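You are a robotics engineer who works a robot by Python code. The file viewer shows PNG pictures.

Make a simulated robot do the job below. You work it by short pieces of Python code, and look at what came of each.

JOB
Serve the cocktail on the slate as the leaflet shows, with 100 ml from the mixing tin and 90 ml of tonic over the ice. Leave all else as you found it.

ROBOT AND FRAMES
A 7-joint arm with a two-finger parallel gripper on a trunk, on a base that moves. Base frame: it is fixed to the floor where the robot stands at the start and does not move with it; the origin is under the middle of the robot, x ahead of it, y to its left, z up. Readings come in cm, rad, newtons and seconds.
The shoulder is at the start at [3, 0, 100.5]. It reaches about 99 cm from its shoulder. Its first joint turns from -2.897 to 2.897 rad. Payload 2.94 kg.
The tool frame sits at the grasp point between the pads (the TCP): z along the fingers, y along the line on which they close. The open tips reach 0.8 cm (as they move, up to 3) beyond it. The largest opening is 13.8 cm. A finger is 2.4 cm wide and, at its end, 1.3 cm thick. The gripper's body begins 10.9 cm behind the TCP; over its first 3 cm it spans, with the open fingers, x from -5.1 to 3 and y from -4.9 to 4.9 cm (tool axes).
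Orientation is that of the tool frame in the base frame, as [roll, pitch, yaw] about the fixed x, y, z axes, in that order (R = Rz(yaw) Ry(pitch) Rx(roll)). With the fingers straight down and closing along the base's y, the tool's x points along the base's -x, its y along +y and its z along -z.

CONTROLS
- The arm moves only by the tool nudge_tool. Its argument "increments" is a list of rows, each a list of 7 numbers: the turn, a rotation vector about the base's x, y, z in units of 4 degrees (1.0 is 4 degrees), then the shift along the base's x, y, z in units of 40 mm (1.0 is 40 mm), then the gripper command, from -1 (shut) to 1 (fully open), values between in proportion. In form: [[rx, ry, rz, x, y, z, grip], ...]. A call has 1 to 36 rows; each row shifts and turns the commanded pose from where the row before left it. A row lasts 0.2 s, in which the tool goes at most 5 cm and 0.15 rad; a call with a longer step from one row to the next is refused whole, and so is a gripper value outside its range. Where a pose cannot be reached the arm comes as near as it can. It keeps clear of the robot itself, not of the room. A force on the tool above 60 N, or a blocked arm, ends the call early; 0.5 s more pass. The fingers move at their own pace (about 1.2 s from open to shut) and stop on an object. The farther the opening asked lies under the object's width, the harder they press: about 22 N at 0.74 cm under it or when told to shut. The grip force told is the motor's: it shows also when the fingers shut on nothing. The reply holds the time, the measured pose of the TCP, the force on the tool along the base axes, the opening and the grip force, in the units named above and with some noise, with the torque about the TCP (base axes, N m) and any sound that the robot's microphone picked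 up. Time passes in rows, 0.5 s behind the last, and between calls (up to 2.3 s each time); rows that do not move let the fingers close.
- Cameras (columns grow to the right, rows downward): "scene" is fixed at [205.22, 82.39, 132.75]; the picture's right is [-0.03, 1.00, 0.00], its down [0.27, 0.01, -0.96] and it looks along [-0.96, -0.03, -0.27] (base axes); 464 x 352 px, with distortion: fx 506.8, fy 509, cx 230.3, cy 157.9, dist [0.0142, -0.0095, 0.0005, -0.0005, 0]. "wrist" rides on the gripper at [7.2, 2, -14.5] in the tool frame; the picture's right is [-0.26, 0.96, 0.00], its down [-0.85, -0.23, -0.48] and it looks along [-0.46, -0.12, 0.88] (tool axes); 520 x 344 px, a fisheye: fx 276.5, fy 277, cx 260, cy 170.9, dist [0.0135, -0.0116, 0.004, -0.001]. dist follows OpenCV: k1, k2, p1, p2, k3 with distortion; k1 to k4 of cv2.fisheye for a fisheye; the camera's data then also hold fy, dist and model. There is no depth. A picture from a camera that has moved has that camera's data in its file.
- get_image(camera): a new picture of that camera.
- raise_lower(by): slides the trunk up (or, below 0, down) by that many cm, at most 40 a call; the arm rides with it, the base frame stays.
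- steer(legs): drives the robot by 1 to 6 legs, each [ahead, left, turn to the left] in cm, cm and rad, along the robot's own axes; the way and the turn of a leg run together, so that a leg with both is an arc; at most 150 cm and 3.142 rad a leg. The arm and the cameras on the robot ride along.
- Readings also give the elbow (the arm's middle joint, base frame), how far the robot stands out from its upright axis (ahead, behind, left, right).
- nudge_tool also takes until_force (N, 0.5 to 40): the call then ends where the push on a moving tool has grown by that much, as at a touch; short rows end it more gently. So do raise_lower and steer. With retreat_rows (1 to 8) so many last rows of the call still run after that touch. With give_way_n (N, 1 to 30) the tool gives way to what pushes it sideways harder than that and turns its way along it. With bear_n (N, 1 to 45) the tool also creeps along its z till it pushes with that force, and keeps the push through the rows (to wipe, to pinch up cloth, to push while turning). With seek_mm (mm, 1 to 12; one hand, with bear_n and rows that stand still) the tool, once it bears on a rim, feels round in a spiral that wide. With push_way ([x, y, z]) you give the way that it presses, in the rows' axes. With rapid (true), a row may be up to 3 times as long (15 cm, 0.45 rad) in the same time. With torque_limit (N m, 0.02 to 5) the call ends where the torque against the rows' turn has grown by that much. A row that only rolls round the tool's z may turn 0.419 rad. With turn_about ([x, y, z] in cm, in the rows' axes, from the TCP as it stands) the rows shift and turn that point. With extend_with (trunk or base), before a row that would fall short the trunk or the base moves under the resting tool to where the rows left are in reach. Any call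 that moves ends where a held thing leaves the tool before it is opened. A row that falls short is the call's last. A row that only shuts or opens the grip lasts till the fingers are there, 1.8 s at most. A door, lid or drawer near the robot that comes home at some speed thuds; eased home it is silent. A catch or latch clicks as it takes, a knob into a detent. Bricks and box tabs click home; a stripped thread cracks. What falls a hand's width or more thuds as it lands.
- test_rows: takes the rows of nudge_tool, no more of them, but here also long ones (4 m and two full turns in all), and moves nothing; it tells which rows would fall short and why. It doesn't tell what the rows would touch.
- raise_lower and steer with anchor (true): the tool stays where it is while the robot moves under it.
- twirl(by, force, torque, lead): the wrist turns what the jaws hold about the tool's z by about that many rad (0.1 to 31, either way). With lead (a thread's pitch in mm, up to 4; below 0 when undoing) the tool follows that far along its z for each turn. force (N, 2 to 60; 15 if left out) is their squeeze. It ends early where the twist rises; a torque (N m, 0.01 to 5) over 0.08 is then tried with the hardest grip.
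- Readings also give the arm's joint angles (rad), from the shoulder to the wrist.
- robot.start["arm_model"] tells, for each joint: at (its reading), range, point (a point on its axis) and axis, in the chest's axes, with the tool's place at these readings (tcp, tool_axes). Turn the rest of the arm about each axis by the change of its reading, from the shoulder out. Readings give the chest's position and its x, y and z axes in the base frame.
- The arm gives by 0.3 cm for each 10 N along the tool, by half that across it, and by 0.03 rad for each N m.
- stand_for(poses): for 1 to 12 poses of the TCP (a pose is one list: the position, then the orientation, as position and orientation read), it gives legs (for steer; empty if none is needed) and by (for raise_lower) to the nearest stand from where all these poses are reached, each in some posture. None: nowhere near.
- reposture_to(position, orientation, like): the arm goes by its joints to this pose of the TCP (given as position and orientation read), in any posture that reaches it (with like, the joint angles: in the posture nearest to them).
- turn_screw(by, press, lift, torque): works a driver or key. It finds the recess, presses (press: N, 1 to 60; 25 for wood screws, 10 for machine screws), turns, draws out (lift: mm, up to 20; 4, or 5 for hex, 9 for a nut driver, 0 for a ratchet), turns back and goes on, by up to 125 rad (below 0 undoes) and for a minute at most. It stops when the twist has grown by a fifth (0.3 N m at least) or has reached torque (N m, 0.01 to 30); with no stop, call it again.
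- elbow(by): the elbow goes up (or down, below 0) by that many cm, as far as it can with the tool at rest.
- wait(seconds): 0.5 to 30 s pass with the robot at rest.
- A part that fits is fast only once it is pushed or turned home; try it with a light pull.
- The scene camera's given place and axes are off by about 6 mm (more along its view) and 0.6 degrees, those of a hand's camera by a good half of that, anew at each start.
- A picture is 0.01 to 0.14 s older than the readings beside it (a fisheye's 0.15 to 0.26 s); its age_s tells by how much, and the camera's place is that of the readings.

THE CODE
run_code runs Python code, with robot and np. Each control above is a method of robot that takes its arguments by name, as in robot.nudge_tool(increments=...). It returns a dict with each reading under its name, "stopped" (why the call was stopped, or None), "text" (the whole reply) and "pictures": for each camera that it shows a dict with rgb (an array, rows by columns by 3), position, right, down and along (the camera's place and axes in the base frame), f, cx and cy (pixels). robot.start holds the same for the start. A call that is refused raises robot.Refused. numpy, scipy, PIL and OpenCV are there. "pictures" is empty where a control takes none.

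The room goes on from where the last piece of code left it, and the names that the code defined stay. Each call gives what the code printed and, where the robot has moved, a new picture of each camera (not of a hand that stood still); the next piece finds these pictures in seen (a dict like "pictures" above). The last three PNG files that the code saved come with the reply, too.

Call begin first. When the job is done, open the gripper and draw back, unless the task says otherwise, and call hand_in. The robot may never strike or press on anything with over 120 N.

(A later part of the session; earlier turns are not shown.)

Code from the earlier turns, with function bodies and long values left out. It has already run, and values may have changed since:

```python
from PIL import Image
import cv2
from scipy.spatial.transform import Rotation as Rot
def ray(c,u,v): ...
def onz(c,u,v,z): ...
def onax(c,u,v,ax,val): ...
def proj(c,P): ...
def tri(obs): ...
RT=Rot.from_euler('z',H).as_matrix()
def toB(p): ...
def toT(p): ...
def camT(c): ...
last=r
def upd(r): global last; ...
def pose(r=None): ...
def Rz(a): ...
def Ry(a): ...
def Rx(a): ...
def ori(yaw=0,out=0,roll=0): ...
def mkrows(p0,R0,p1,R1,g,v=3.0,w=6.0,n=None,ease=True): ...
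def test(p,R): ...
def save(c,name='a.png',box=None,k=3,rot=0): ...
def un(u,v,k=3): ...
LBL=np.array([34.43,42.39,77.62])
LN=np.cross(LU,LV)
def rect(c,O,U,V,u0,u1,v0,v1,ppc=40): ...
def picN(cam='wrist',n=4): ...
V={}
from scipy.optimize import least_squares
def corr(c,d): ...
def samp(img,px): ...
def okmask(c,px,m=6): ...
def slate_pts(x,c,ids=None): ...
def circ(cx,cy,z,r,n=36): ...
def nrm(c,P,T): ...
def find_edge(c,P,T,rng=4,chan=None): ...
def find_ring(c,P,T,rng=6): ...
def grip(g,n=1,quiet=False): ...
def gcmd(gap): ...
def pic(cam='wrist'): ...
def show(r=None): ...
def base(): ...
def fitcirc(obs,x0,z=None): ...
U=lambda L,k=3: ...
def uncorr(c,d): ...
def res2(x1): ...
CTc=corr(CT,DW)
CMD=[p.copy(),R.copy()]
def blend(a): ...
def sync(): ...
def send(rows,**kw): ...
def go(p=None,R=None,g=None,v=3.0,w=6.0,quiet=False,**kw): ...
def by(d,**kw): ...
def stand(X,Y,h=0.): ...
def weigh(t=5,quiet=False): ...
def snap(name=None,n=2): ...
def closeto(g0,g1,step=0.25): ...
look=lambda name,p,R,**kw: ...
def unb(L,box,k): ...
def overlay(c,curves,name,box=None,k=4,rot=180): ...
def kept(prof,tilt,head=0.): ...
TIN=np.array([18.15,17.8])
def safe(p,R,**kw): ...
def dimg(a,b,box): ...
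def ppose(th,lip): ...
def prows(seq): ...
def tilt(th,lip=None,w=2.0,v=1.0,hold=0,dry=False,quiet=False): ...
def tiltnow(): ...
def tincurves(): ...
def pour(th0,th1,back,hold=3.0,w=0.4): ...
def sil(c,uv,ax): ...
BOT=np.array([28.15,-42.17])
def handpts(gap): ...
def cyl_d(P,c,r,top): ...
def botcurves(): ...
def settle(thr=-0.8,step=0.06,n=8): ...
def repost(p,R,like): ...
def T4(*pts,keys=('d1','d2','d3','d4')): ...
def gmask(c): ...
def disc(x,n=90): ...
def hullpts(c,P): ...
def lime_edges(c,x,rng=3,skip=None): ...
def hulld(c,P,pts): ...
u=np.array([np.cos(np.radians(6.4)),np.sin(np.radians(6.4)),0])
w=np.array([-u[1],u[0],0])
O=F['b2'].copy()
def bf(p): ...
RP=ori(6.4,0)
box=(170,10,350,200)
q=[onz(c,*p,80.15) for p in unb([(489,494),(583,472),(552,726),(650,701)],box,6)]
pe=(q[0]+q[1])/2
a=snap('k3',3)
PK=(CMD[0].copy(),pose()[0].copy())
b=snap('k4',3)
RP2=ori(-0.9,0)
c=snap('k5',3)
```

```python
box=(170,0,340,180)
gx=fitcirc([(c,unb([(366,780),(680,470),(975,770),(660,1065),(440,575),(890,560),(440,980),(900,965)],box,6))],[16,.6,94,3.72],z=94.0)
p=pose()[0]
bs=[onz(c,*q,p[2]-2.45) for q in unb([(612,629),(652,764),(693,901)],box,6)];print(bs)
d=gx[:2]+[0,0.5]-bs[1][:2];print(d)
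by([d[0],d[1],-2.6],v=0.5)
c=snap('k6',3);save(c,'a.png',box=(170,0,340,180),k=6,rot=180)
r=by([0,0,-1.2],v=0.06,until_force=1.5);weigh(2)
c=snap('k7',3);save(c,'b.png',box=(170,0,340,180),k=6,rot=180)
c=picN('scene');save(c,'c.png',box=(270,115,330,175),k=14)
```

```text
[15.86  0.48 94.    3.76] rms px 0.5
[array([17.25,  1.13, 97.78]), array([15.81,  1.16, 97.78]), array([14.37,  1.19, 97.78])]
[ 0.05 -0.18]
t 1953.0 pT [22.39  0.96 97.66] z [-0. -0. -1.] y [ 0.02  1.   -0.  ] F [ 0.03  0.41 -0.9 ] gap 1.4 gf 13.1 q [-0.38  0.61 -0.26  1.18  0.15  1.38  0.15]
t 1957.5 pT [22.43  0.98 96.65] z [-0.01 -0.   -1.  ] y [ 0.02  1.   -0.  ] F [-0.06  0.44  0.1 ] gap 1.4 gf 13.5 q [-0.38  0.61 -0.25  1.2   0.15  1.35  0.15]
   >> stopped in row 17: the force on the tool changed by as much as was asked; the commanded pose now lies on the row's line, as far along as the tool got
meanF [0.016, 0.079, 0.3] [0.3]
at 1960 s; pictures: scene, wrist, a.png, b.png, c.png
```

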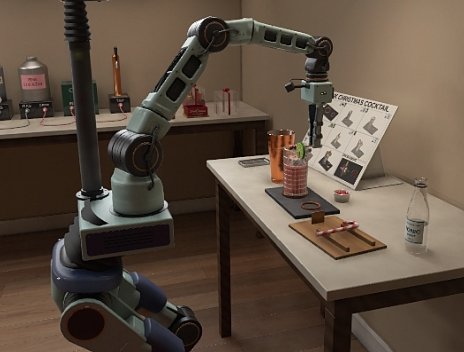

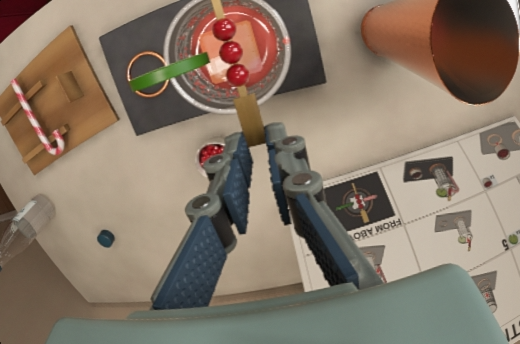

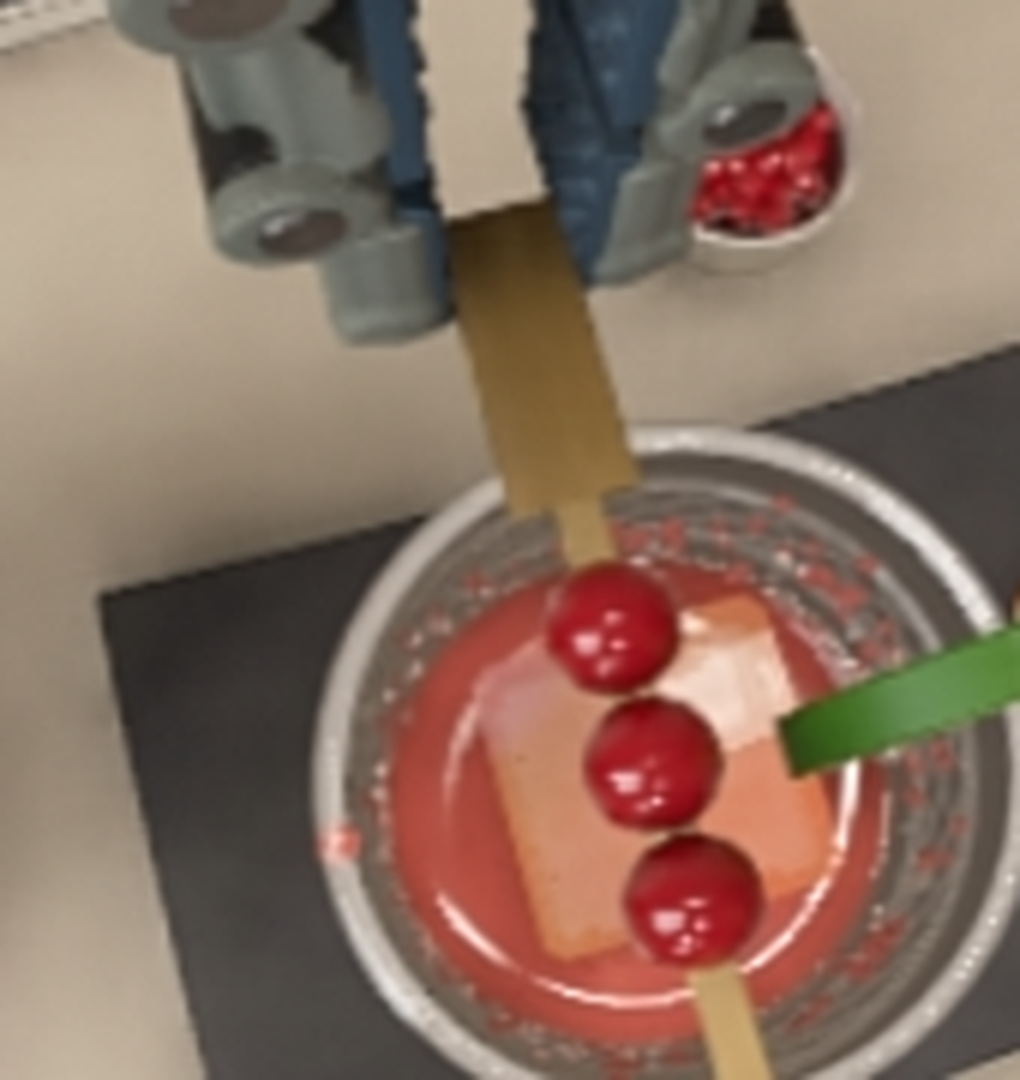

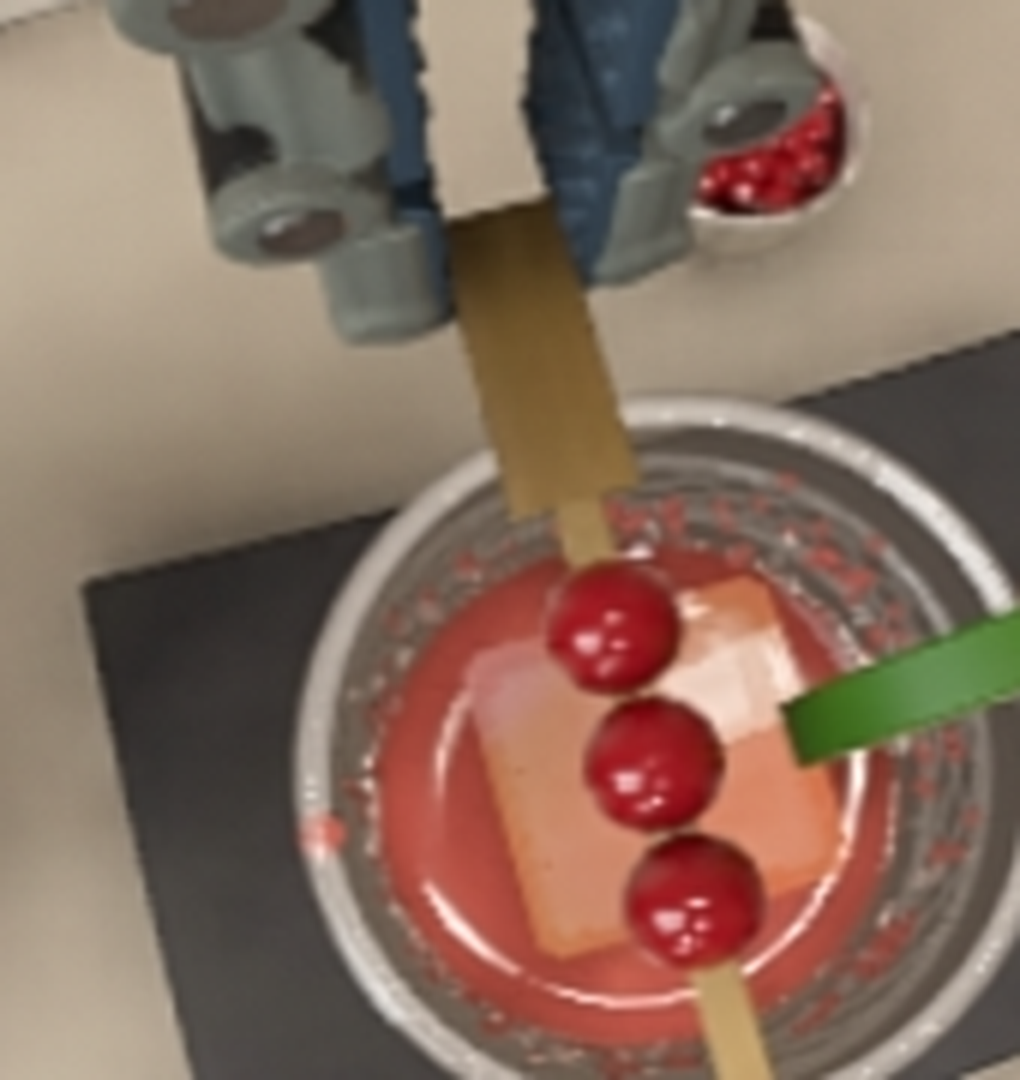

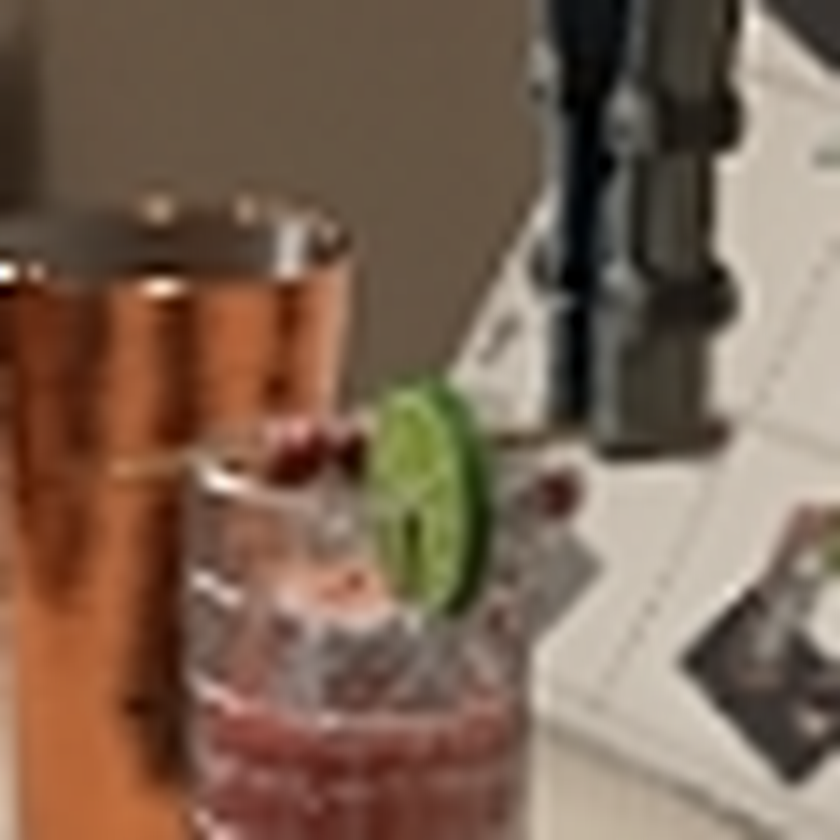

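```python
grip(gcmd(1.8),2);grip(gcmd(3.0))
by([0.3,0,2.5],v=0.5);by([0,0,4],v=1.5)
go([17.5,-0.5,102.5],ori(0,-5),g=1.0,v=1.5)
c=snap('k8',3);save(c,'a.png',box=(150,20,370,200),k=5,rot=180)
go([17,-14,104],ori(0,0))
go([18,-30,90],ori(6.4,-8),v=2)
c=snap('c1',3)
def ortho(c,z,x0,x1,y0,y1,ppc=50,name='b.png',O_=None,uu=None,ww=None):
    O_=np.array([O[0],O[1],z]) if O_ is None else O_
    im=rect(c,O_,-(w if ww is None else ww),(u if uu is None else uu),-y1,-y0,x0,x1,ppc).copy()
    for y in range(int(np.ceil(y0)),int(y1)+1):
        k=int(round((y1-y)*ppc));cv2.line(im,(k,0),(k,12),(0,255,0),1);cv2.putText(im,str(y),(k+2,26),0,.5,(0,255,0))
    for x_ in range(int(np.ceil(x0)),int(x1)+1):
        k=int(round((x1-x_)*ppc));cv2.line(im,(0,k),(12,k),(0,255,0),1);cv2.putText(im,str(x_),(14,k+5),0,.5,(0,255,0))
    Image.fromarray(im).save(name)
ortho(c,80.4,-8,9,2,12,60,'b.png');ortho(V['d1'],80.4,-8,9,2,12,60,'c.png')
```

```text
t 1960.5 pT [22.42  0.98 96.65] z [-0.01 -0.   -1.  ] y [ 0.02  1.   -0.  ] F [-0.06  0.44 -0.1 ] gap 1.84 gf 0.2 q [-0.38  0.61 -0.25  1.2   0.15  1.35  0.15]
   >> mean force: [0.11, 0.04, 0.08]
t 1961.1 pT [22.42  0.98 96.65] z [-0.01 -0.   -1.  ] y [ 0.02  1.   -0.  ] F [0.38 0.19 0.  ] gap 3.0 gf 0.2 q [-0.38  0.61 -0.25  1.2   0.15  1.35  0.15]
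   >> mean force: [-0.08, 0.1, -0.12]
t 1963.0 pT [22.84  0.91 99.03] z [-0.01 -0.   -1.  ] y [ 0.02  1.   -0.  ] F [0.51 0.57 0.9 ] gap 3.0 gf 0.1 q [-0.37  0.61 -0.25  1.13  0.14  1.43  0.15]
t 1964.4 pT [ 22.86   1.02 103.26] z [-0.01 -0.   -1.  ] y [ 0.02  1.   -0.  ] F [0.06 0.19 0.  ] gap 3.0 gf 0.1 q [-0.36  0.61 -0.25  1.    0.14  1.54  0.16]
t 1965.8 pT [ 17.39  -0.38 102.6 ] z [-0.08  0.   -1.  ] y [-0.  1.  0.] F [ 0.54 -0.29  0.4 ] gap 13.81 gf 0.1 q [-0.37  0.48 -0.25  1.22  0.13  1.52  0.13]
t 1968.2 pT [ 17.04 -14.02 104.12] z [ 0. -0. -1.] y [-0.01  1.   -0.  ] F [ 0.41  0.28 -0.7 ] gap 13.81 gf 0.0 q [-0.17  0.37 -0.3   1.35  0.11  1.43 -0.13]
t 1971.1 pT [ 17.88 -30.11  89.99] z [-0.13 -0.02 -0.99] y [-0.11  0.99 -0.  ] F [-0.31  1.27  0.  ] gap 13.81 gf 0.0 q [ 0.1   0.67 -0.34  1.31  0.14  1.31 -0.54]
at 1972 s; pictures: scene, wrist, a.png, b.png, c.png
```

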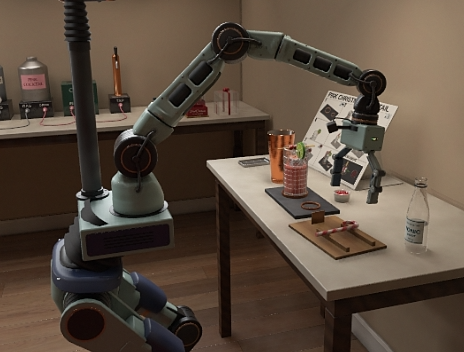

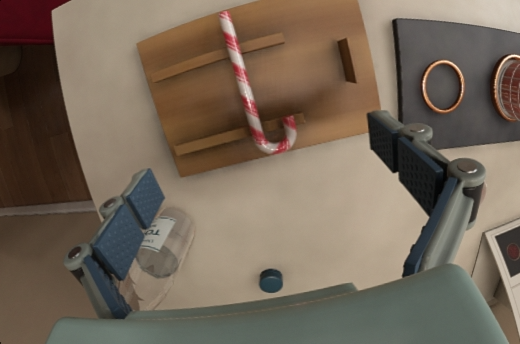

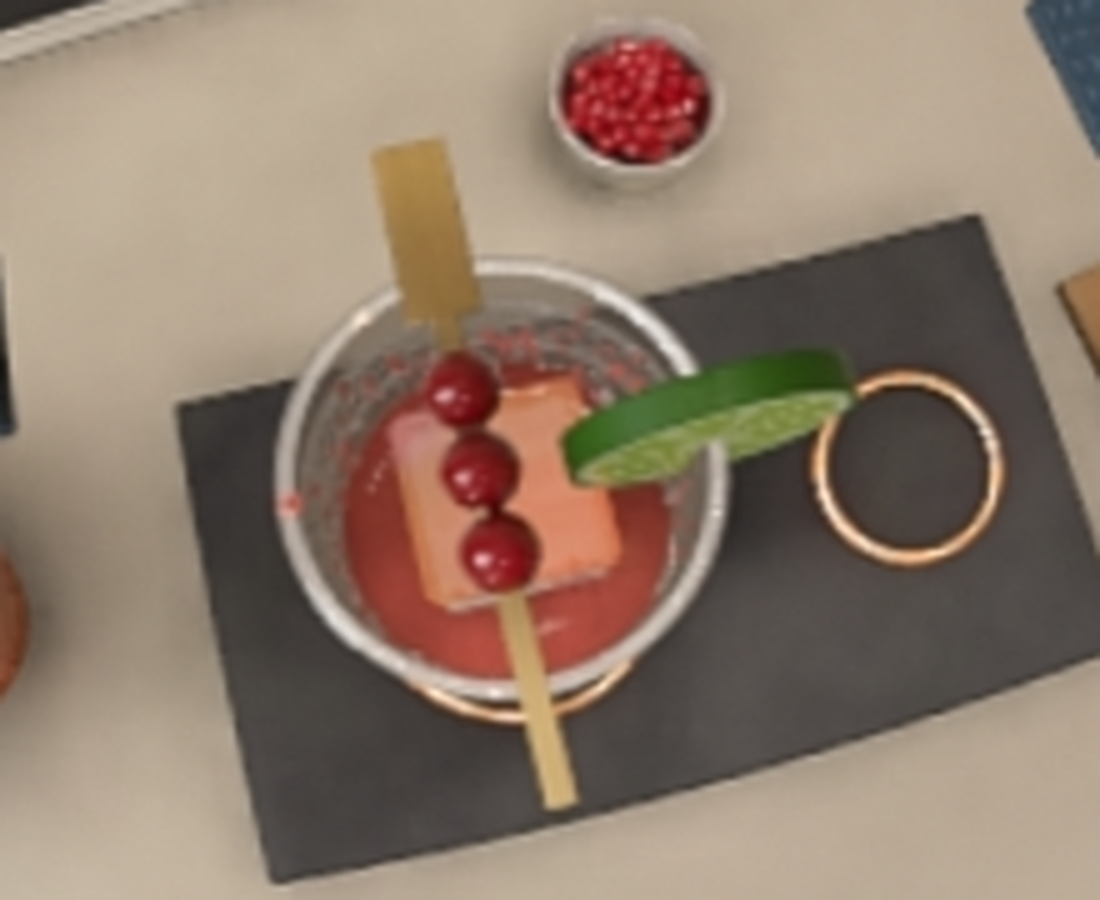

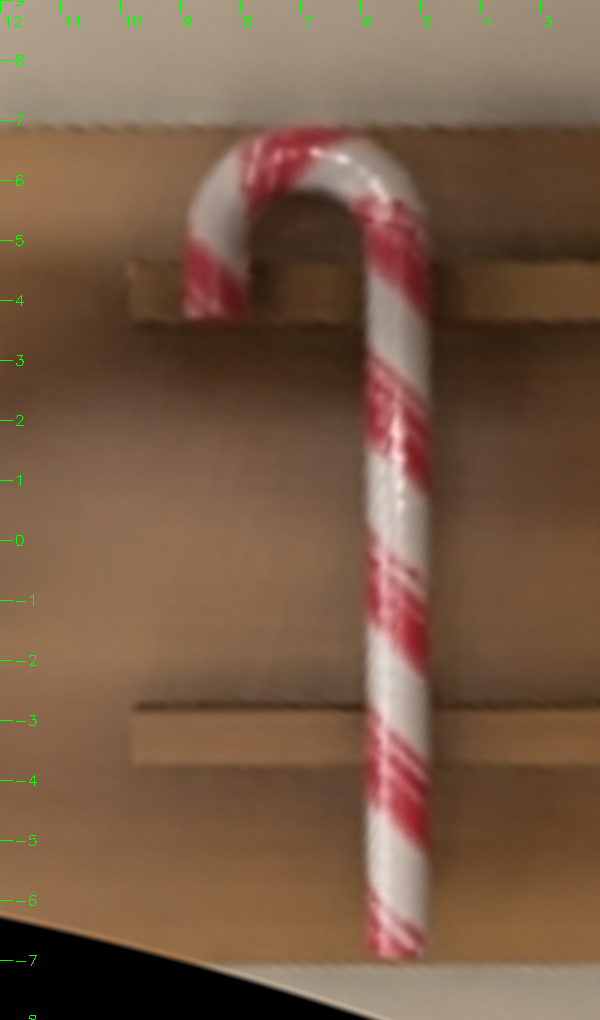

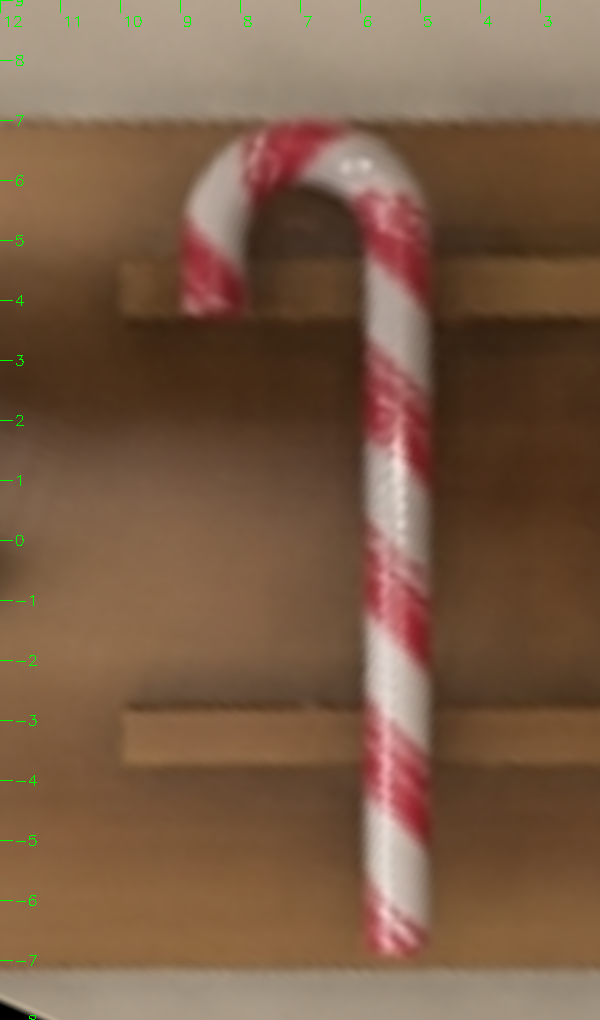

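```python
print([onax(CTc,*un(a_,b_,2),0,1.2) for a_,b_ in((285,120),(432,285),(728,72),(628,245))])
def fingers(gap,cam=True):
    h=gap/2;P=[]
    prof=[(3.0,h,h+1.3),(1.5,h,h+1.5),(0.3,h,h+1.75),(-0.6,h,h+2.35),(-1.5,h,h+1.8),(-3.5,h,h+1.9),(-4.5,h,h+2.55),(-5.5,h+0.5,h+2.4),(-10.9,1.8+h*.25,4.1+h*.25)]
    zz=[p[0] for p in prof][::-1];yi=[p[1] for p in prof][::-1];yo=[p[2] for p in prof][::-1]
    for z in np.arange(3.0,-10.9,-0.35):
        a,b=np.interp(z,zz,yi),np.interp(z,zz,yo)
        P+=[[x_,s_*y,z] for x_ in(-1.25,0,1.25) for s_ in(-1,1) for y in(a,(a+b)/2,b)]
    for z in np.arange(-20,-10.8,0.9): P+=[[a,b,z] for a in(-3.1,-1.5,0,1.5,3.1) for b in(-5,-2.5,0,2.5,5)]+[[-5.3,b,z] for b in(-2.5,0,2.5)]
    for z in np.arange(-36,-20,2.0): P+=[[6*np.cos(a),6*np.sin(a),z] for a in np.arange(0,6.28,.5)]
    P+=[[7.2+a,2.2+b,-15.5+d] for a in(-2,3) for b in(-2,2) for d in(-2.5,2)]
    return np.array(P)
nz=np.array([0,0,1.])
C0=np.array([O[0],O[1],80.4])+u*4.9+w*6.92; CR0=np.stack([u,w,nz],1)
def grasp(al,be,s_,d):
    "tool pose in cane frame (u,w,n) about hook centre"
    a,b=np.radians([al,be]);up=np.array([0,-np.sin(b),np.cos(b)]);y=np.array([0,np.cos(b),np.sin(b)])
    z=-up*np.cos(a)-np.array([np.sin(a),0,0]);x_=np.cross(y,z)
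    return np.array([-s_,-1.5,0])+z*(d-3.0),np.stack([x_,y,z],1)
GL=np.array([15.9,0.6])
def canefinal(ga,dz=0,dy=0):
    Q=Rz(-0.9)@Rx(ga)@np.array([[0,0,1.],[0,-1,0],[1,0,0]])
    return np.array([GL[0]+0.06,GL[1]+3.76+dy,94.05-0.98+dz]),Q
def box_d(P,lo,hi): return np.linalg.norm(np.maximum(np.maximum(np.array(lo)-P,P-np.array(hi)),0),axis=1).min()
def cone_d(P,c,r0,r1,z0,z1):
    r=np.interp(P[:,2],[z0,z1],[r0,r1]);return np.hypot(np.maximum(np.hypot(*(P[:,:2]-c).T)-r,0),np.maximum(P[:,2]-z1,0)).min()
for al,be,s_,ga in[(45,0,6.5,18),(45,12,6.5,18),(45,12,6.5,14),(45,12,5.5,18),(45,0,7,12),(40,12,6.5,16),(50,12,6.5,16),(45,18,6.5,16)]:
    gp,gR=grasp(al,be,s_,0.3);Hh=gp+fingers(1.7)@gR.T
    P=C0+Hh@CR0.T;Pb=np.stack([(P-O)@u,(P-O)@w,P[:,2]],1)
    pk=dict(board=P[:,2].min()-78.65,railF=box_d(Pb,[-3.75,-3,78],[-2.75,10,79.87]),railB=box_d(Pb,[3.7,-3,78],[4.7,10,79.87]),bottle=cyl_d(P,BOT,2.7,96))
    c1,Q=canefinal(ga);P=c1+Hh@Q.T
    fn=dict(glass=cone_d(P,GL,3.5,3.9,79,94.1),pick=box_d(P,[10,0.3,93.6],[22.3,1.85,94.9]),tin=cone_d(P,TIN,3.1,4.65,78,95.4),leaf=(-((P-LBL)@LN)*-1).min())
    print((al,be,s_,ga),{k:round(float(v),2) for k,v in {**pk,**fn}.items()})
```

```text
[array([  1.2 ,   3.46, -10.37]), array([ 1.2 ,  2.11, -6.2 ]), array([  1.2 ,  -2.75, -10.  ]), array([ 1.2 , -1.7 , -6.11])]
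(45, 0, 6.5, 18) {'board': 0.65, 'railF': 0.99, 'railB': 2.88, 'bottle': 4.78, 'glass': 0.0, 'pick': 0.0, 'tin': 3.44, 'leaf': 5.47}
(45, 12, 6.5, 18) {'board': 0.23, 'railF': 0.74, 'railB': 2.42, 'bottle': 1.35, 'glass': 0.32, 'pick': 1.33, 'tin': 2.79, 'leaf': 6.35}
(45, 12, 6.5, 14) {'board': 0.23, 'railF': 0.74, 'railB': 2.42, 'bottle': 1.35, 'glass': 0.11, 'pick': 1.41, 'tin': 3.07, 'leaf': 6.29}
(45, 12, 5.5, 18) {'board': 0.23, 'railF': 1.29, 'railB': 1.68, 'bottle': 1.39, 'glass': 0.03, 'pick': 1.05, 'tin': 3.01, 'leaf': 6.82}
(45, 0, 7, 12) {'board': 0.65, 'railF': 0.54, 'railB': 3.23, 'bottle': 4.74, 'glass': 0.0, 'pick': 0.09, 'tin': 3.82, 'leaf': 5.27}
(40, 12, 6.5, 16) {'board': 0.29, 'railF': 0.64, 'railB': 2.72, 'bottle': 1.32, 'glass': 0.43, 'pick': 1.83, 'tin': 2.86, 'leaf': 3.57}
(50, 12, 6.5, 16) {'board': 0.18, 'railF': 0.84, 'railB': 2.1, 'bottle': 1.42, 'glass': 0.01, 'pick': 0.9, 'tin': 3.0, 'leaf': 7.83}
(45, 18, 6.5, 16) {'board': 0.04, 'railF': 0.51, 'railB': 2.19, 'bottle': 0.0, 'glass': 0.54, 'pick': 2.08, 'tin': 2.68, 'leaf': 6.64}
at 1972 s; pictures: none, as the robot has not moved
```

```python
def evalg(al,be,s_,ga,d=0.3,gap=1.7):
    gp,gR=grasp(al,be,s_,d);Hh=gp+fingers(gap)@gR.T
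    P=C0+Hh@CR0.T;Pb=np.stack([(P-O)@u,(P-O)@w,P[:,2]],1)
    pk=dict(board=P[:,2].min()-78.65,railF=box_d(Pb,[-3.75,-3,78],[-2.75,10,79.87]),bottle=cyl_d(P,BOT,2.7,96))
    c1,Q=canefinal(ga);P=c1+Hh@Q.T
    fn=dict(glass=cone_d(P,GL,3.5,3.9,79,94.1),pick=box_d(P,[10,0.3,93.6],[22.3,1.85,94.9]),tin=cone_d(P,TIN,3.1,4.65,78,95.4),leaf=((P-LBL)@LN).min(),slate=P[:,2].min()-78.95)
    print((al,be,s_,ga,d),{k:round(float(v),2) for k,v in {**pk,**fn}.items()})
for a_ in[(45,0,10.4,14),(45,0,10.4,10),(45,6,10.4,12),(45,10,10.4,10),(50,6,10.6,12),(40,6,10.4,12),(48,6,10.5,12,0.5),(45,6,10.4,8)]: evalg(*a_)
gp,gR=grasp(46,6,10.5,0.45)
PA,RA=C0+CR0@gp,CR0@gR
c1_,Q=canefinal(12);PB,RB_=c1_+Q@gp,Q@gR
print(PA,RA[:,2],RA[:,0]);print(PB,RB_[:,2],RB_[:,0])
def P6(p,R): return [float(x) for x in toB(p)]+[float(x) for x in Rot.from_matrix(RT@R).as_euler('xyz')]
print(robot.stand_for(poses=[P6(PA,RA),P6(PB,RB_),P6(PB+[0,0,8],RB_)])['text'])
print(last['trunk travel left (down, up)'],base())
```

```text
(45, 0, 10.4, 14, 0.3) {'board': 0.65, 'railF': 0.38, 'bottle': 4.04, 'glass': 0.49, 'pick': 1.1, 'tin': 3.13, 'leaf': 3.65, 'slate': 2.81}
(45, 0, 10.4, 10, 0.3) {'board': 0.65, 'railF': 0.38, 'bottle': 4.04, 'glass': 0.0, 'pick': 1.1, 'tin': 3.7, 'leaf': 3.64, 'slate': 2.69}
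(45, 6, 10.4, 12, 0.3) {'board': 0.44, 'railF': 0.2, 'bottle': 2.24, 'glass': 0.51, 'pick': 1.59, 'tin': 3.06, 'leaf': 3.94, 'slate': 2.76}
(45, 10, 10.4, 10, 0.3) {'board': 0.3, 'railF': 0.09, 'bottle': 1.14, 'glass': 0.48, 'pick': 1.87, 'tin': 3.0, 'leaf': 4.2, 'slate': 2.71}
(50, 6, 10.6, 12, 0.3) {'board': 0.38, 'railF': 0.26, 'bottle': 2.48, 'glass': 0.4, 'pick': 0.53, 'tin': 3.07, 'leaf': 5.81, 'slate': 2.62}
(40, 6, 10.4, 12, 0.3) {'board': 0.5, 'railF': 0.32, 'bottle': 2.97, 'glass': 0.68, 'pick': 1.97, 'tin': 3.03, 'leaf': 0.94, 'slate': 2.7}
(48, 6, 10.5, 12, 0.5) {'board': 0.27, 'railF': 0.21, 'bottle': 2.35, 'glass': 0.41, 'pick': 0.83, 'tin': 3.05, 'leaf': 5.28, 'slate': 2.55}
(45, 6, 10.4, 8, 0.3) {'board': 0.44, 'railF': 0.2, 'bottle': 2.24, 'glass': 0.05, 'pick': 1.59, 'tin': 3.52, 'leaf': 3.8, 'slate': 2.66}
[ 10.03 -31.83  82.16] [-0.72 -0.01 -0.69] [-0.68 -0.15  0.72]
[17.78  7.78 84.94] [-0.69  0.09 -0.72] [ 0.72  0.21 -0.66]
legs: [[15.0, 7.5, 0.0]]
by: 0.0
[-22.5, 22.9] (array([-37.01, -11.99]), 0.0030000000000001137)
at 1972 s; pictures: scene, wrist
```

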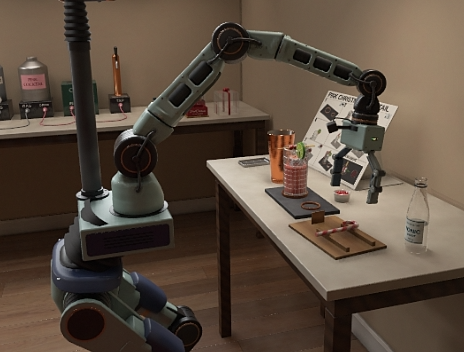

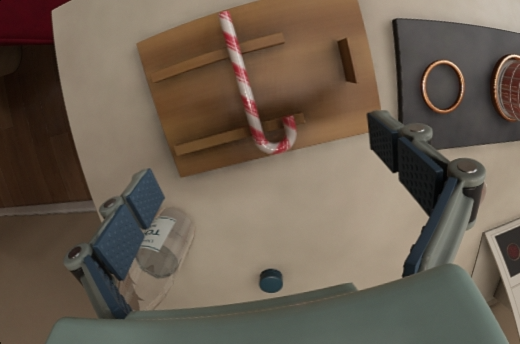

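```python
AM=robot.start['arm_model'];QA=np.array(AM['at']);PT=np.array(AM['point']);AX=np.array(AM['axis']);AX/=np.linalg.norm(AX,axis=1)[:,None];RNG=np.array(AM['range'])
TA=np.array(AM['tool_axes']).T
def fk(q):
    R=np.eye(3);t=np.zeros(3);J=[]
    for i in range(7):
        J.append(R@PT[i]+t);Ri=Rot.from_rotvec(AX[i]*(q[i]-QA[i])).as_matrix()
        t=t+R@(PT[i]-Ri@PT[i]);R=R@Ri
    return R@np.array(AM['tcp'])+t,R@TA,np.array(J)
def ik(p,R,ch,q0):
    def rs(q):
        a,b,_=fk(q);return np.concatenate([a+ch-p,30*Rot.from_matrix(b@R.T).as_rotvec(),0.15*(q-q0)*[.3,.3,2,.3,.5,.3,.1]])
    o=least_squares(rs,np.clip(q0,RNG[:,0]+.01,RNG[:,1]-.01),bounds=(RNG[:,0],RNG[:,1]));return o.x,np.linalg.norm(o.fun[:6]),fk(o.x)[2]+ch
q=np.array(last['joint angles']);print(fk(q)[0]+toT(last['chest position']),pose()[0])
PM=np.array([17,-14,104.])
for ch in([-32,-14,112],[-30,-14,118],[-28,-14,115],[-28,-10,118],[-25,-12,112],[-30,-20,115],[-30,0,115]):
    ch=np.array(ch,float);print(ch)
    for n,p,R,s7 in(('A',PA,RA,0),('A+',PA+[0,0,14],RA,0),('B',PB,RB_,2.6),('B',PB,RB_,-2.6),('B+',PB+[0,0,6],RB_,2.6),('B+',PB+[0,0,6],RB_,-2.6)):
        q,e,J=ik(p,R,ch,np.array([0,.9,0,.9,0,1.7,s7]));print('   ',n,q,round(e,2),'elbow',J[3])
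```

```text
[ 17.82 -30.05  90.15] [ 17.87 -30.08  90.  ]
[-32. -14. 112.]
    A [ 0.28  1.15 -0.01  1.21 -0.21  1.56 -0.36] 0.0 elbow [  3.9  -23.65 123.5 ]
    A+ [ 0.29  0.9  -0.01  1.26 -0.22  1.76 -0.4 ] 0.0 elbow [  0.11 -22.57 131.68]
    B [-0.52  1.4  -0.69  0.73  0.87  1.94  3.  ] 0.02 elbow [  3.31   1.86 115.53]
    B [-0.22  1.32  0.18  0.73  0.14  1.79 -3.  ] 0.0 elbow [  5.71  -5.48 117.51]
    B+ [-0.54  1.3  -0.72  0.78  0.85  2.01  3.  ] 0.05 elbow [  2.55   2.15 119.19]
    B+ [-0.24  1.21  0.12  0.77  0.21  1.86 -3.  ] 0.0 elbow [  4.81  -5.22 121.37]
[-30. -14. 118.]
    A [ 0.29  1.24 -0.01  1.24 -0.21  1.45 -0.34] 0.0 elbow [  6.65 -24.19 126.46]
    A+ [ 0.29  0.95 -0.01  1.36 -0.22  1.61 -0.38] 0.0 elbow [  2.94 -23.1  136.13]
    B [-0.49  1.41 -0.51  0.83  0.73  1.77  3.  ] 0.01 elbow [  5.52   1.59 120.66]
    B [-0.2   1.38  0.24  0.83  0.08  1.65 -3.  ] 0.0 elbow [  8.1   -6.1  121.72]
    B+ [-0.51  1.29 -0.51  0.91  0.7   1.82  3.  ] 0.01 elbow [  4.72   1.86 125.08]
    B+ [-0.21  1.25  0.2   0.91  0.13  1.7  -3.  ] 0.0 elbow [  7.28  -6.03 126.34]
[-28. -14. 115.]
    A [ 0.3   1.13 -0.01  1.38 -0.22  1.41 -0.34] 0.0 elbow [  7.49 -24.18 127.19]
    A+ [ 0.3   0.85 -0.01  1.46 -0.23  1.61 -0.39] 0.0 elbow [  3.01 -22.83 136.11]
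    B [-0.5   1.27 -0.4   1.02  0.62  1.7   3.  ] 0.0 elbow [  6.68   1.65 122.71]
    B [-0.19  1.24  0.23  1.02  0.11  1.59 -3.  ] 0.0 elbow [  9.36  -6.49 123.42]
    B+ [-0.53  1.16 -0.45  1.06  0.62  1.77  3.  ] 0.0 elbow [  5.39   1.91 126.46]
    B+ [-0.21  1.12  0.19  1.06  0.16  1.66 -3.  ] 0.0 elbow [  8.06  -6.33 127.5 ]
[-28. -10. 118.]
    A [ 0.37  1.23 -0.02  1.27 -0.26  1.42 -0.39] 0.0 elbow [  7.72 -22.58 126.89]
    A+ [ 0.37  0.94 -0.01  1.39 -0.27  1.58 -0.43] 0.0 elbow [  3.96 -21.19 136.54]
    B [-0.36  1.28 -0.24  1.05  0.45  1.6   3.  ] 0.0 elbow [  8.39   1.84 125.28]
    B [-0.07  1.29  0.34  1.05 -0.04  1.54 -3.  ] 0.0 elbow [ 10.31  -6.23 124.86]
    B+ [-0.39  1.16 -0.27  1.12  0.46  1.66  3.  ] 0.0 elbow [  7.11   2.04 129.47]
    B+ [-0.08  1.16  0.32  1.12  0.02  1.6  -3.  ] 0.0 elbow [  9.14  -6.17 129.3 ]
[-25. -12. 112.]
    A [ 0.35  1.02 -0.02  1.51 -0.26  1.38 -0.37] 0.0 elbow [  8.54 -23.26 127.77]
    A+ [ 0.35  0.75 -0.01  1.56 -0.26  1.6  -0.42] 0.0 elbow [  3.39 -21.43 135.96]
    B [-0.45  1.1  -0.28  1.25  0.49  1.59  3.  ] 0.0 elbow [  8.6    1.7  125.55]
    B [-0.13  1.1   0.27  1.25  0.08  1.51 -3.  ] 0.0 elbow [ 11.11  -6.73 125.57]
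    B+ [-0.49  1.   -0.34  1.28  0.5   1.69  3.  ] 0.0 elbow [  6.76   1.98 128.9 ]
    B+ [-0.15  0.98  0.24  1.28  0.13  1.59 -3.  ] 0.0 elbow [  9.3   -6.55 129.29]
[-30. -20. 115.]
    A [ 0.2   1.14 -0.01  1.36 -0.15  1.44 -0.28] 0.0 elbow [  6.49 -26.68 126.91]
    A+ [ 0.2   0.86 -0.01  1.44 -0.15  1.63 -0.31] 0.0 elbow [  1.99 -25.81 135.83]
    B [-0.7   1.55 -1.06  0.74  1.29  2.01  3.  ] 0.48 elbow [  2.49   0.92 114.2 ]
    B [-0.37  1.39  0.02  0.68  0.33  1.76 -2.99] 0.0 elbow [  6.52  -6.81 118.21]
    B+ [-0.7   1.39 -0.94  0.83  1.11  2.01  3.  ] 0.7 elbow [  2.08   1.02 119.53]
    B+ [-0.37  1.27  0.02  0.75  0.34  1.81 -2.97] 0.0 elbow [  5.92  -7.06 122.55]
[-30.   0. 115.]
    A [ 0.5   1.32 -0.02  0.94 -0.35  1.61 -0.55] 0.0 elbow [  4.35 -17.14 120.58]
    A+ [ 0.5   1.06 -0.02  1.05 -0.36  1.76 -0.6 ] 0.0 elbow [  1.96 -15.85 129.76]
    B [-0.08  1.21  0.    1.07  0.15  1.62  3.  ] 0.0 elbow [  7.76   2.93 124.56]
    B [ 0.19  1.28  0.57  1.07 -0.31  1.65 -3.  ] 0.0 elbow [  8.06  -4.93 122.39]
    B+ [-0.1   1.09 -0.02  1.11  0.16  1.69  3.  ] 0.0 elbow [  6.41   3.13 128.5 ]
    B+ [ 0.19  1.16  0.55  1.11 -0.24  1.7  -3.  ] 0.0 elbow [  6.94  -4.79 126.55]
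at 1972 s; pictures: none, as the robot has not moved
```

```python
FL=Rz(180)
gp,gR=grasp(45,7,10.7,0.35);gR=gR@FL
PA,RA=C0+CR0@gp,CR0@gR
def clr(p,R,gap):
    P=p+fingers(gap)@R.T
    return {k:round(float(v),2) for k,v in dict(glass=cone_d(P,GL,3.5,3.9,79,94.1),pick=box_d(P,[10,0.3,93.6],[22.3,1.85,94.9]),lime=box_d(P,[15.4,-5.8,91.4],[16.4,-0.4,96.8]),tin=cone_d(P,TIN,3.1,4.65,78,95.4),leaf=((P-LBL)@LN).min(),slate=P[:,2].min()-78.95).items()}
P=PA+fingers(2.2)@RA.T;Pb=np.stack([(P-O)@u,(P-O)@w,P[:,2]],1)
print('A',P[:,2].min()-78.65,box_d(Pb,[-3.75,-3,78],[-2.75,10,79.87]),cyl_d(P,BOT,2.7,96))
for ga in(11,13):
    c1_,Q=canefinal(ga);PB,RB_=c1_+Q@gp,Q@gR;print(ga,PB)
    for dz in(0,2,4,6,9,12,15): print('  dz',dz,clr(PB+[0,0.1,dz],RB_,1.1))
    for k in(0,1,2,2.4): print('  out',k,clr(PB-Q[:,0]*k+[0.27*k,0,0],RB_,1.6))
for n,p,R,s7 in(('A',PA,RA,2.7),('A+',PA+[0,0,18],RA,2.7),('B',PB,RB_,0),('B+',PB+[0,0,17],RB_,0)):
    q,e,J=ik(p,R,np.array([-29,-8,116.]),np.array([0,.9,0,.9,0,1.7,s7]));print('   ',n,q,round(e,2),'elbow',J[3])
go([12,-24,102],ori(0,0),g=gcmd(2.2))
upd(robot.raise_lower(by=15.5));sync();show()
stand(-29,-8)
```

```text
A 0.33457579268173276 0.3583589135389196 2.019061127043928
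11 [17.87  7.71 84.74]
  dz 0 {'glass': 0.84, 'pick': 1.63, 'lime': 6.99, 'tin': 3.32, 'leaf': 3.91, 'slate': 2.46}
  dz 2 {'glass': 0.78, 'pick': 1.82, 'lime': 6.32, 'tin': 3.14, 'leaf': 4.86, 'slate': 4.46}
  dz 4 {'glass': 0.73, 'pick': 1.88, 'lime': 5.67, 'tin': 2.96, 'leaf': 5.81, 'slate': 6.46}
  dz 6 {'glass': 0.68, 'pick': 2.28, 'lime': 5.3, 'tin': 2.79, 'leaf': 6.76, 'slate': 8.46}
  dz 9 {'glass': 0.68, 'pick': 2.9, 'lime': 5.3, 'tin': 2.52, 'leaf': 8.19, 'slate': 11.46}
  dz 12 {'glass': 1.68, 'pick': 3.52, 'lime': 5.34, 'tin': 2.75, 'leaf': 9.61, 'slate': 14.46}
  dz 15 {'glass': 3.07, 'pick': 4.84, 'lime': 6.41, 'tin': 3.69, 'leaf': 11.04, 'slate': 17.46}
  out 0 {'glass': 0.53, 'pick': 1.63, 'lime': 6.8, 'tin': 3.17, 'leaf': 3.92, 'slate': 2.41}
  out 1 {'glass': 0.85, 'pick': 2.09, 'lime': 7.58, 'tin': 3.1, 'leaf': 3.2, 'slate': 1.43}
  out 2 {'glass': 1.17, 'pick': 2.86, 'lime': 7.58, 'tin': 3.04, 'leaf': 2.49, 'slate': 0.45}
  out 2.4 {'glass': 1.3, 'pick': 3.21, 'lime': 7.58, 'tin': 3.02, 'leaf': 2.2, 'slate': 0.05}
13 [17.88  8.   84.86]
  dz 0 {'glass': 1.08, 'pick': 1.63, 'lime': 7.1, 'tin': 3.02, 'leaf': 3.95, 'slate': 2.53}
  dz 2 {'glass': 1.03, 'pick': 1.78, 'lime': 6.45, 'tin': 2.84, 'leaf': 4.9, 'slate': 4.53}
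  dz 4 {'glass': 0.98, 'pick': 1.95, 'lime': 5.91, 'tin': 2.66, 'leaf': 5.85, 'slate': 6.53}
  dz 6 {'glass': 0.93, 'pick': 2.38, 'lime': 5.56, 'tin': 2.48, 'leaf': 6.8, 'slate': 8.53}
  dz 9 {'glass': 0.91, 'pick': 3.17, 'lime': 5.56, 'tin': 2.21, 'leaf': 8.22, 'slate': 11.53}
  dz 12 {'glass': 2.05, 'pick': 3.85, 'lime': 5.6, 'tin': 2.62, 'leaf': 9.65, 'slate': 14.53}
  dz 15 {'glass': 3.4, 'pick': 5.25, 'lime': 6.64, 'tin': 3.47, 'leaf': 11.07, 'slate': 17.53}
  out 0 {'glass': 0.78, 'pick': 1.63, 'lime': 6.92, 'tin': 2.87, 'leaf': 3.95, 'slate': 2.48}
  out 1 {'glass': 1.12, 'pick': 2.13, 'lime': 7.5, 'tin': 2.76, 'leaf': 3.24, 'slate': 1.5}
  out 2 {'glass': 1.47, 'pick': 2.92, 'lime': 7.42, 'tin': 2.67, 'leaf': 2.53, 'slate': 0.53}
  out 2.4 {'glass': 1.61, 'pick': 3.27, 'lime': 7.43, 'tin': 2.64, 'leaf': 2.24, 'slate': 0.14}
    A [ 0.4   1.21 -0.02  1.23 -0.27  1.46  2.7 ] 0.0 elbow [  6.08 -21.63 125.66]
    A+ [ 0.4   0.87 -0.01  1.32 -0.28  1.7   2.63] 0.0 elbow [  1.29 -19.65 136.68]
    B [-0.21  1.26  0.01  1.01  0.22  1.63 -0.06] 0.0 elbow [  8.53  -0.69 123.87]
    B+ [-0.21  0.97  0.01  1.07  0.24  1.85 -0.  ] 0.0 elbow [  4.86  -1.44 133.68]
t 1973.5 pT [ 11.81 -23.96 101.89] z [ 0. -0. -1.] y [-0.  1. -0.] F [0.13 0.06 0.3 ] gap 2.2 gf 0.1 q [-0.03  0.27 -0.36  1.55  0.1   1.33 -0.34]
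t 1975.9 pT [ 11.91 -23.97 117.42] z [ 0. -0. -1.] y [-0.  1. -0.] F [-0.29 -0.54 -0.7 ] gap 2.2 gf 0.0 q [-0.04  0.28 -0.38  1.55  0.1   1.34 -0.35]
t 1977.2 pT [ 19.9  -20.08 117.51] z [ 0. -0. -1.] y [-0.  1. -0.] F [ 0.03 -0.85 -0.9 ] gap 2.2 gf 0.0 q [-0.04  0.28 -0.38  1.55  0.1   1.34 -0.35]
base (array([-28.72,  -7.96]), 0.0030000000000001137)
at 1977 s; pictures: scene, wrist
```

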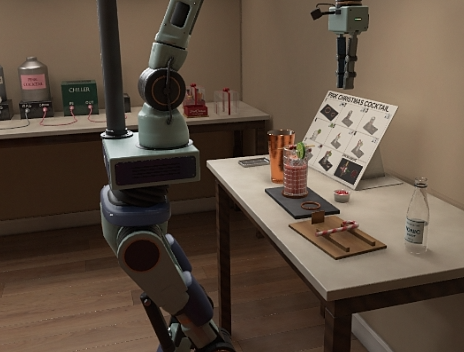

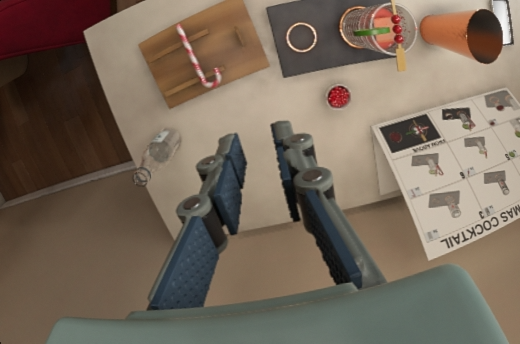

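```python
safe([14,-25,110],ori(-87,0),w=8)
safe([12,-28,104],ori(-170,0),w=8)
safe(PA+[0,1.5,14],RA,v=1.5,w=3)
safe(PA+[0,0,4],RA,v=1.2)
c=snap('c2',3)
def canecurve(C,Q,off=0):
    a=np.linspace(0,np.pi,16);L=[[x_,-1.5,0] for x_ in np.arange(-11.85,0,0.5)]+[[1.5*np.sin(t),-1.5*np.cos(t),0] for t in a]+[[-0.6,1.5,0],[-1.2,1.5,0]]
    return C+np.array(L)@Q.T
overlay(c,[canecurve(C0,CR0)],'a.png',k=3,rot=0)
c=picN('scene');save(c,'c.png',box=(290,100,460,270),k=6)
```

```text
t 1980.2 pT [ 14.07 -25.06 110.01] z [ 0. -0. -1.] y [1.   0.05 0.  ] F [-0.19  0.38 -0.5 ] gap 2.2 gf 0.2 q [-0.12  0.24 -0.61  1.84  0.15  1.1   0.98]
t 1983.3 pT [ 11.87 -27.92 104.  ] z [-0.  0. -1.] y [ 0.18 -0.98 -0.  ] F [-0.09  0.35 -0.3 ] gap 2.2 gf 0.1 q [-0.24  0.38 -0.88  1.95  0.36  0.97  2.16]
t 1987.2 pT [  9.91 -30.23  96.23] z [-0.71  0.   -0.7 ] y [ 0.11 -0.99 -0.12] F [-0.92 -0.85  0.8 ] gap 2.2 gf 0.0 q [-0.06  1.06 -0.77  1.36  0.22  1.62  2.27]
t 1989.7 pT [  9.82 -31.85  86.23] z [-0.71  0.   -0.7 ] y [ 0.11 -0.99 -0.12] F [-0.28  0.41  0.7 ] gap 2.2 gf 0.1 q [ 0.01  1.25 -0.7   1.29  0.28  1.5   2.3 ]
at 1990 s; pictures: scene, wrist, a.png, c.png
```

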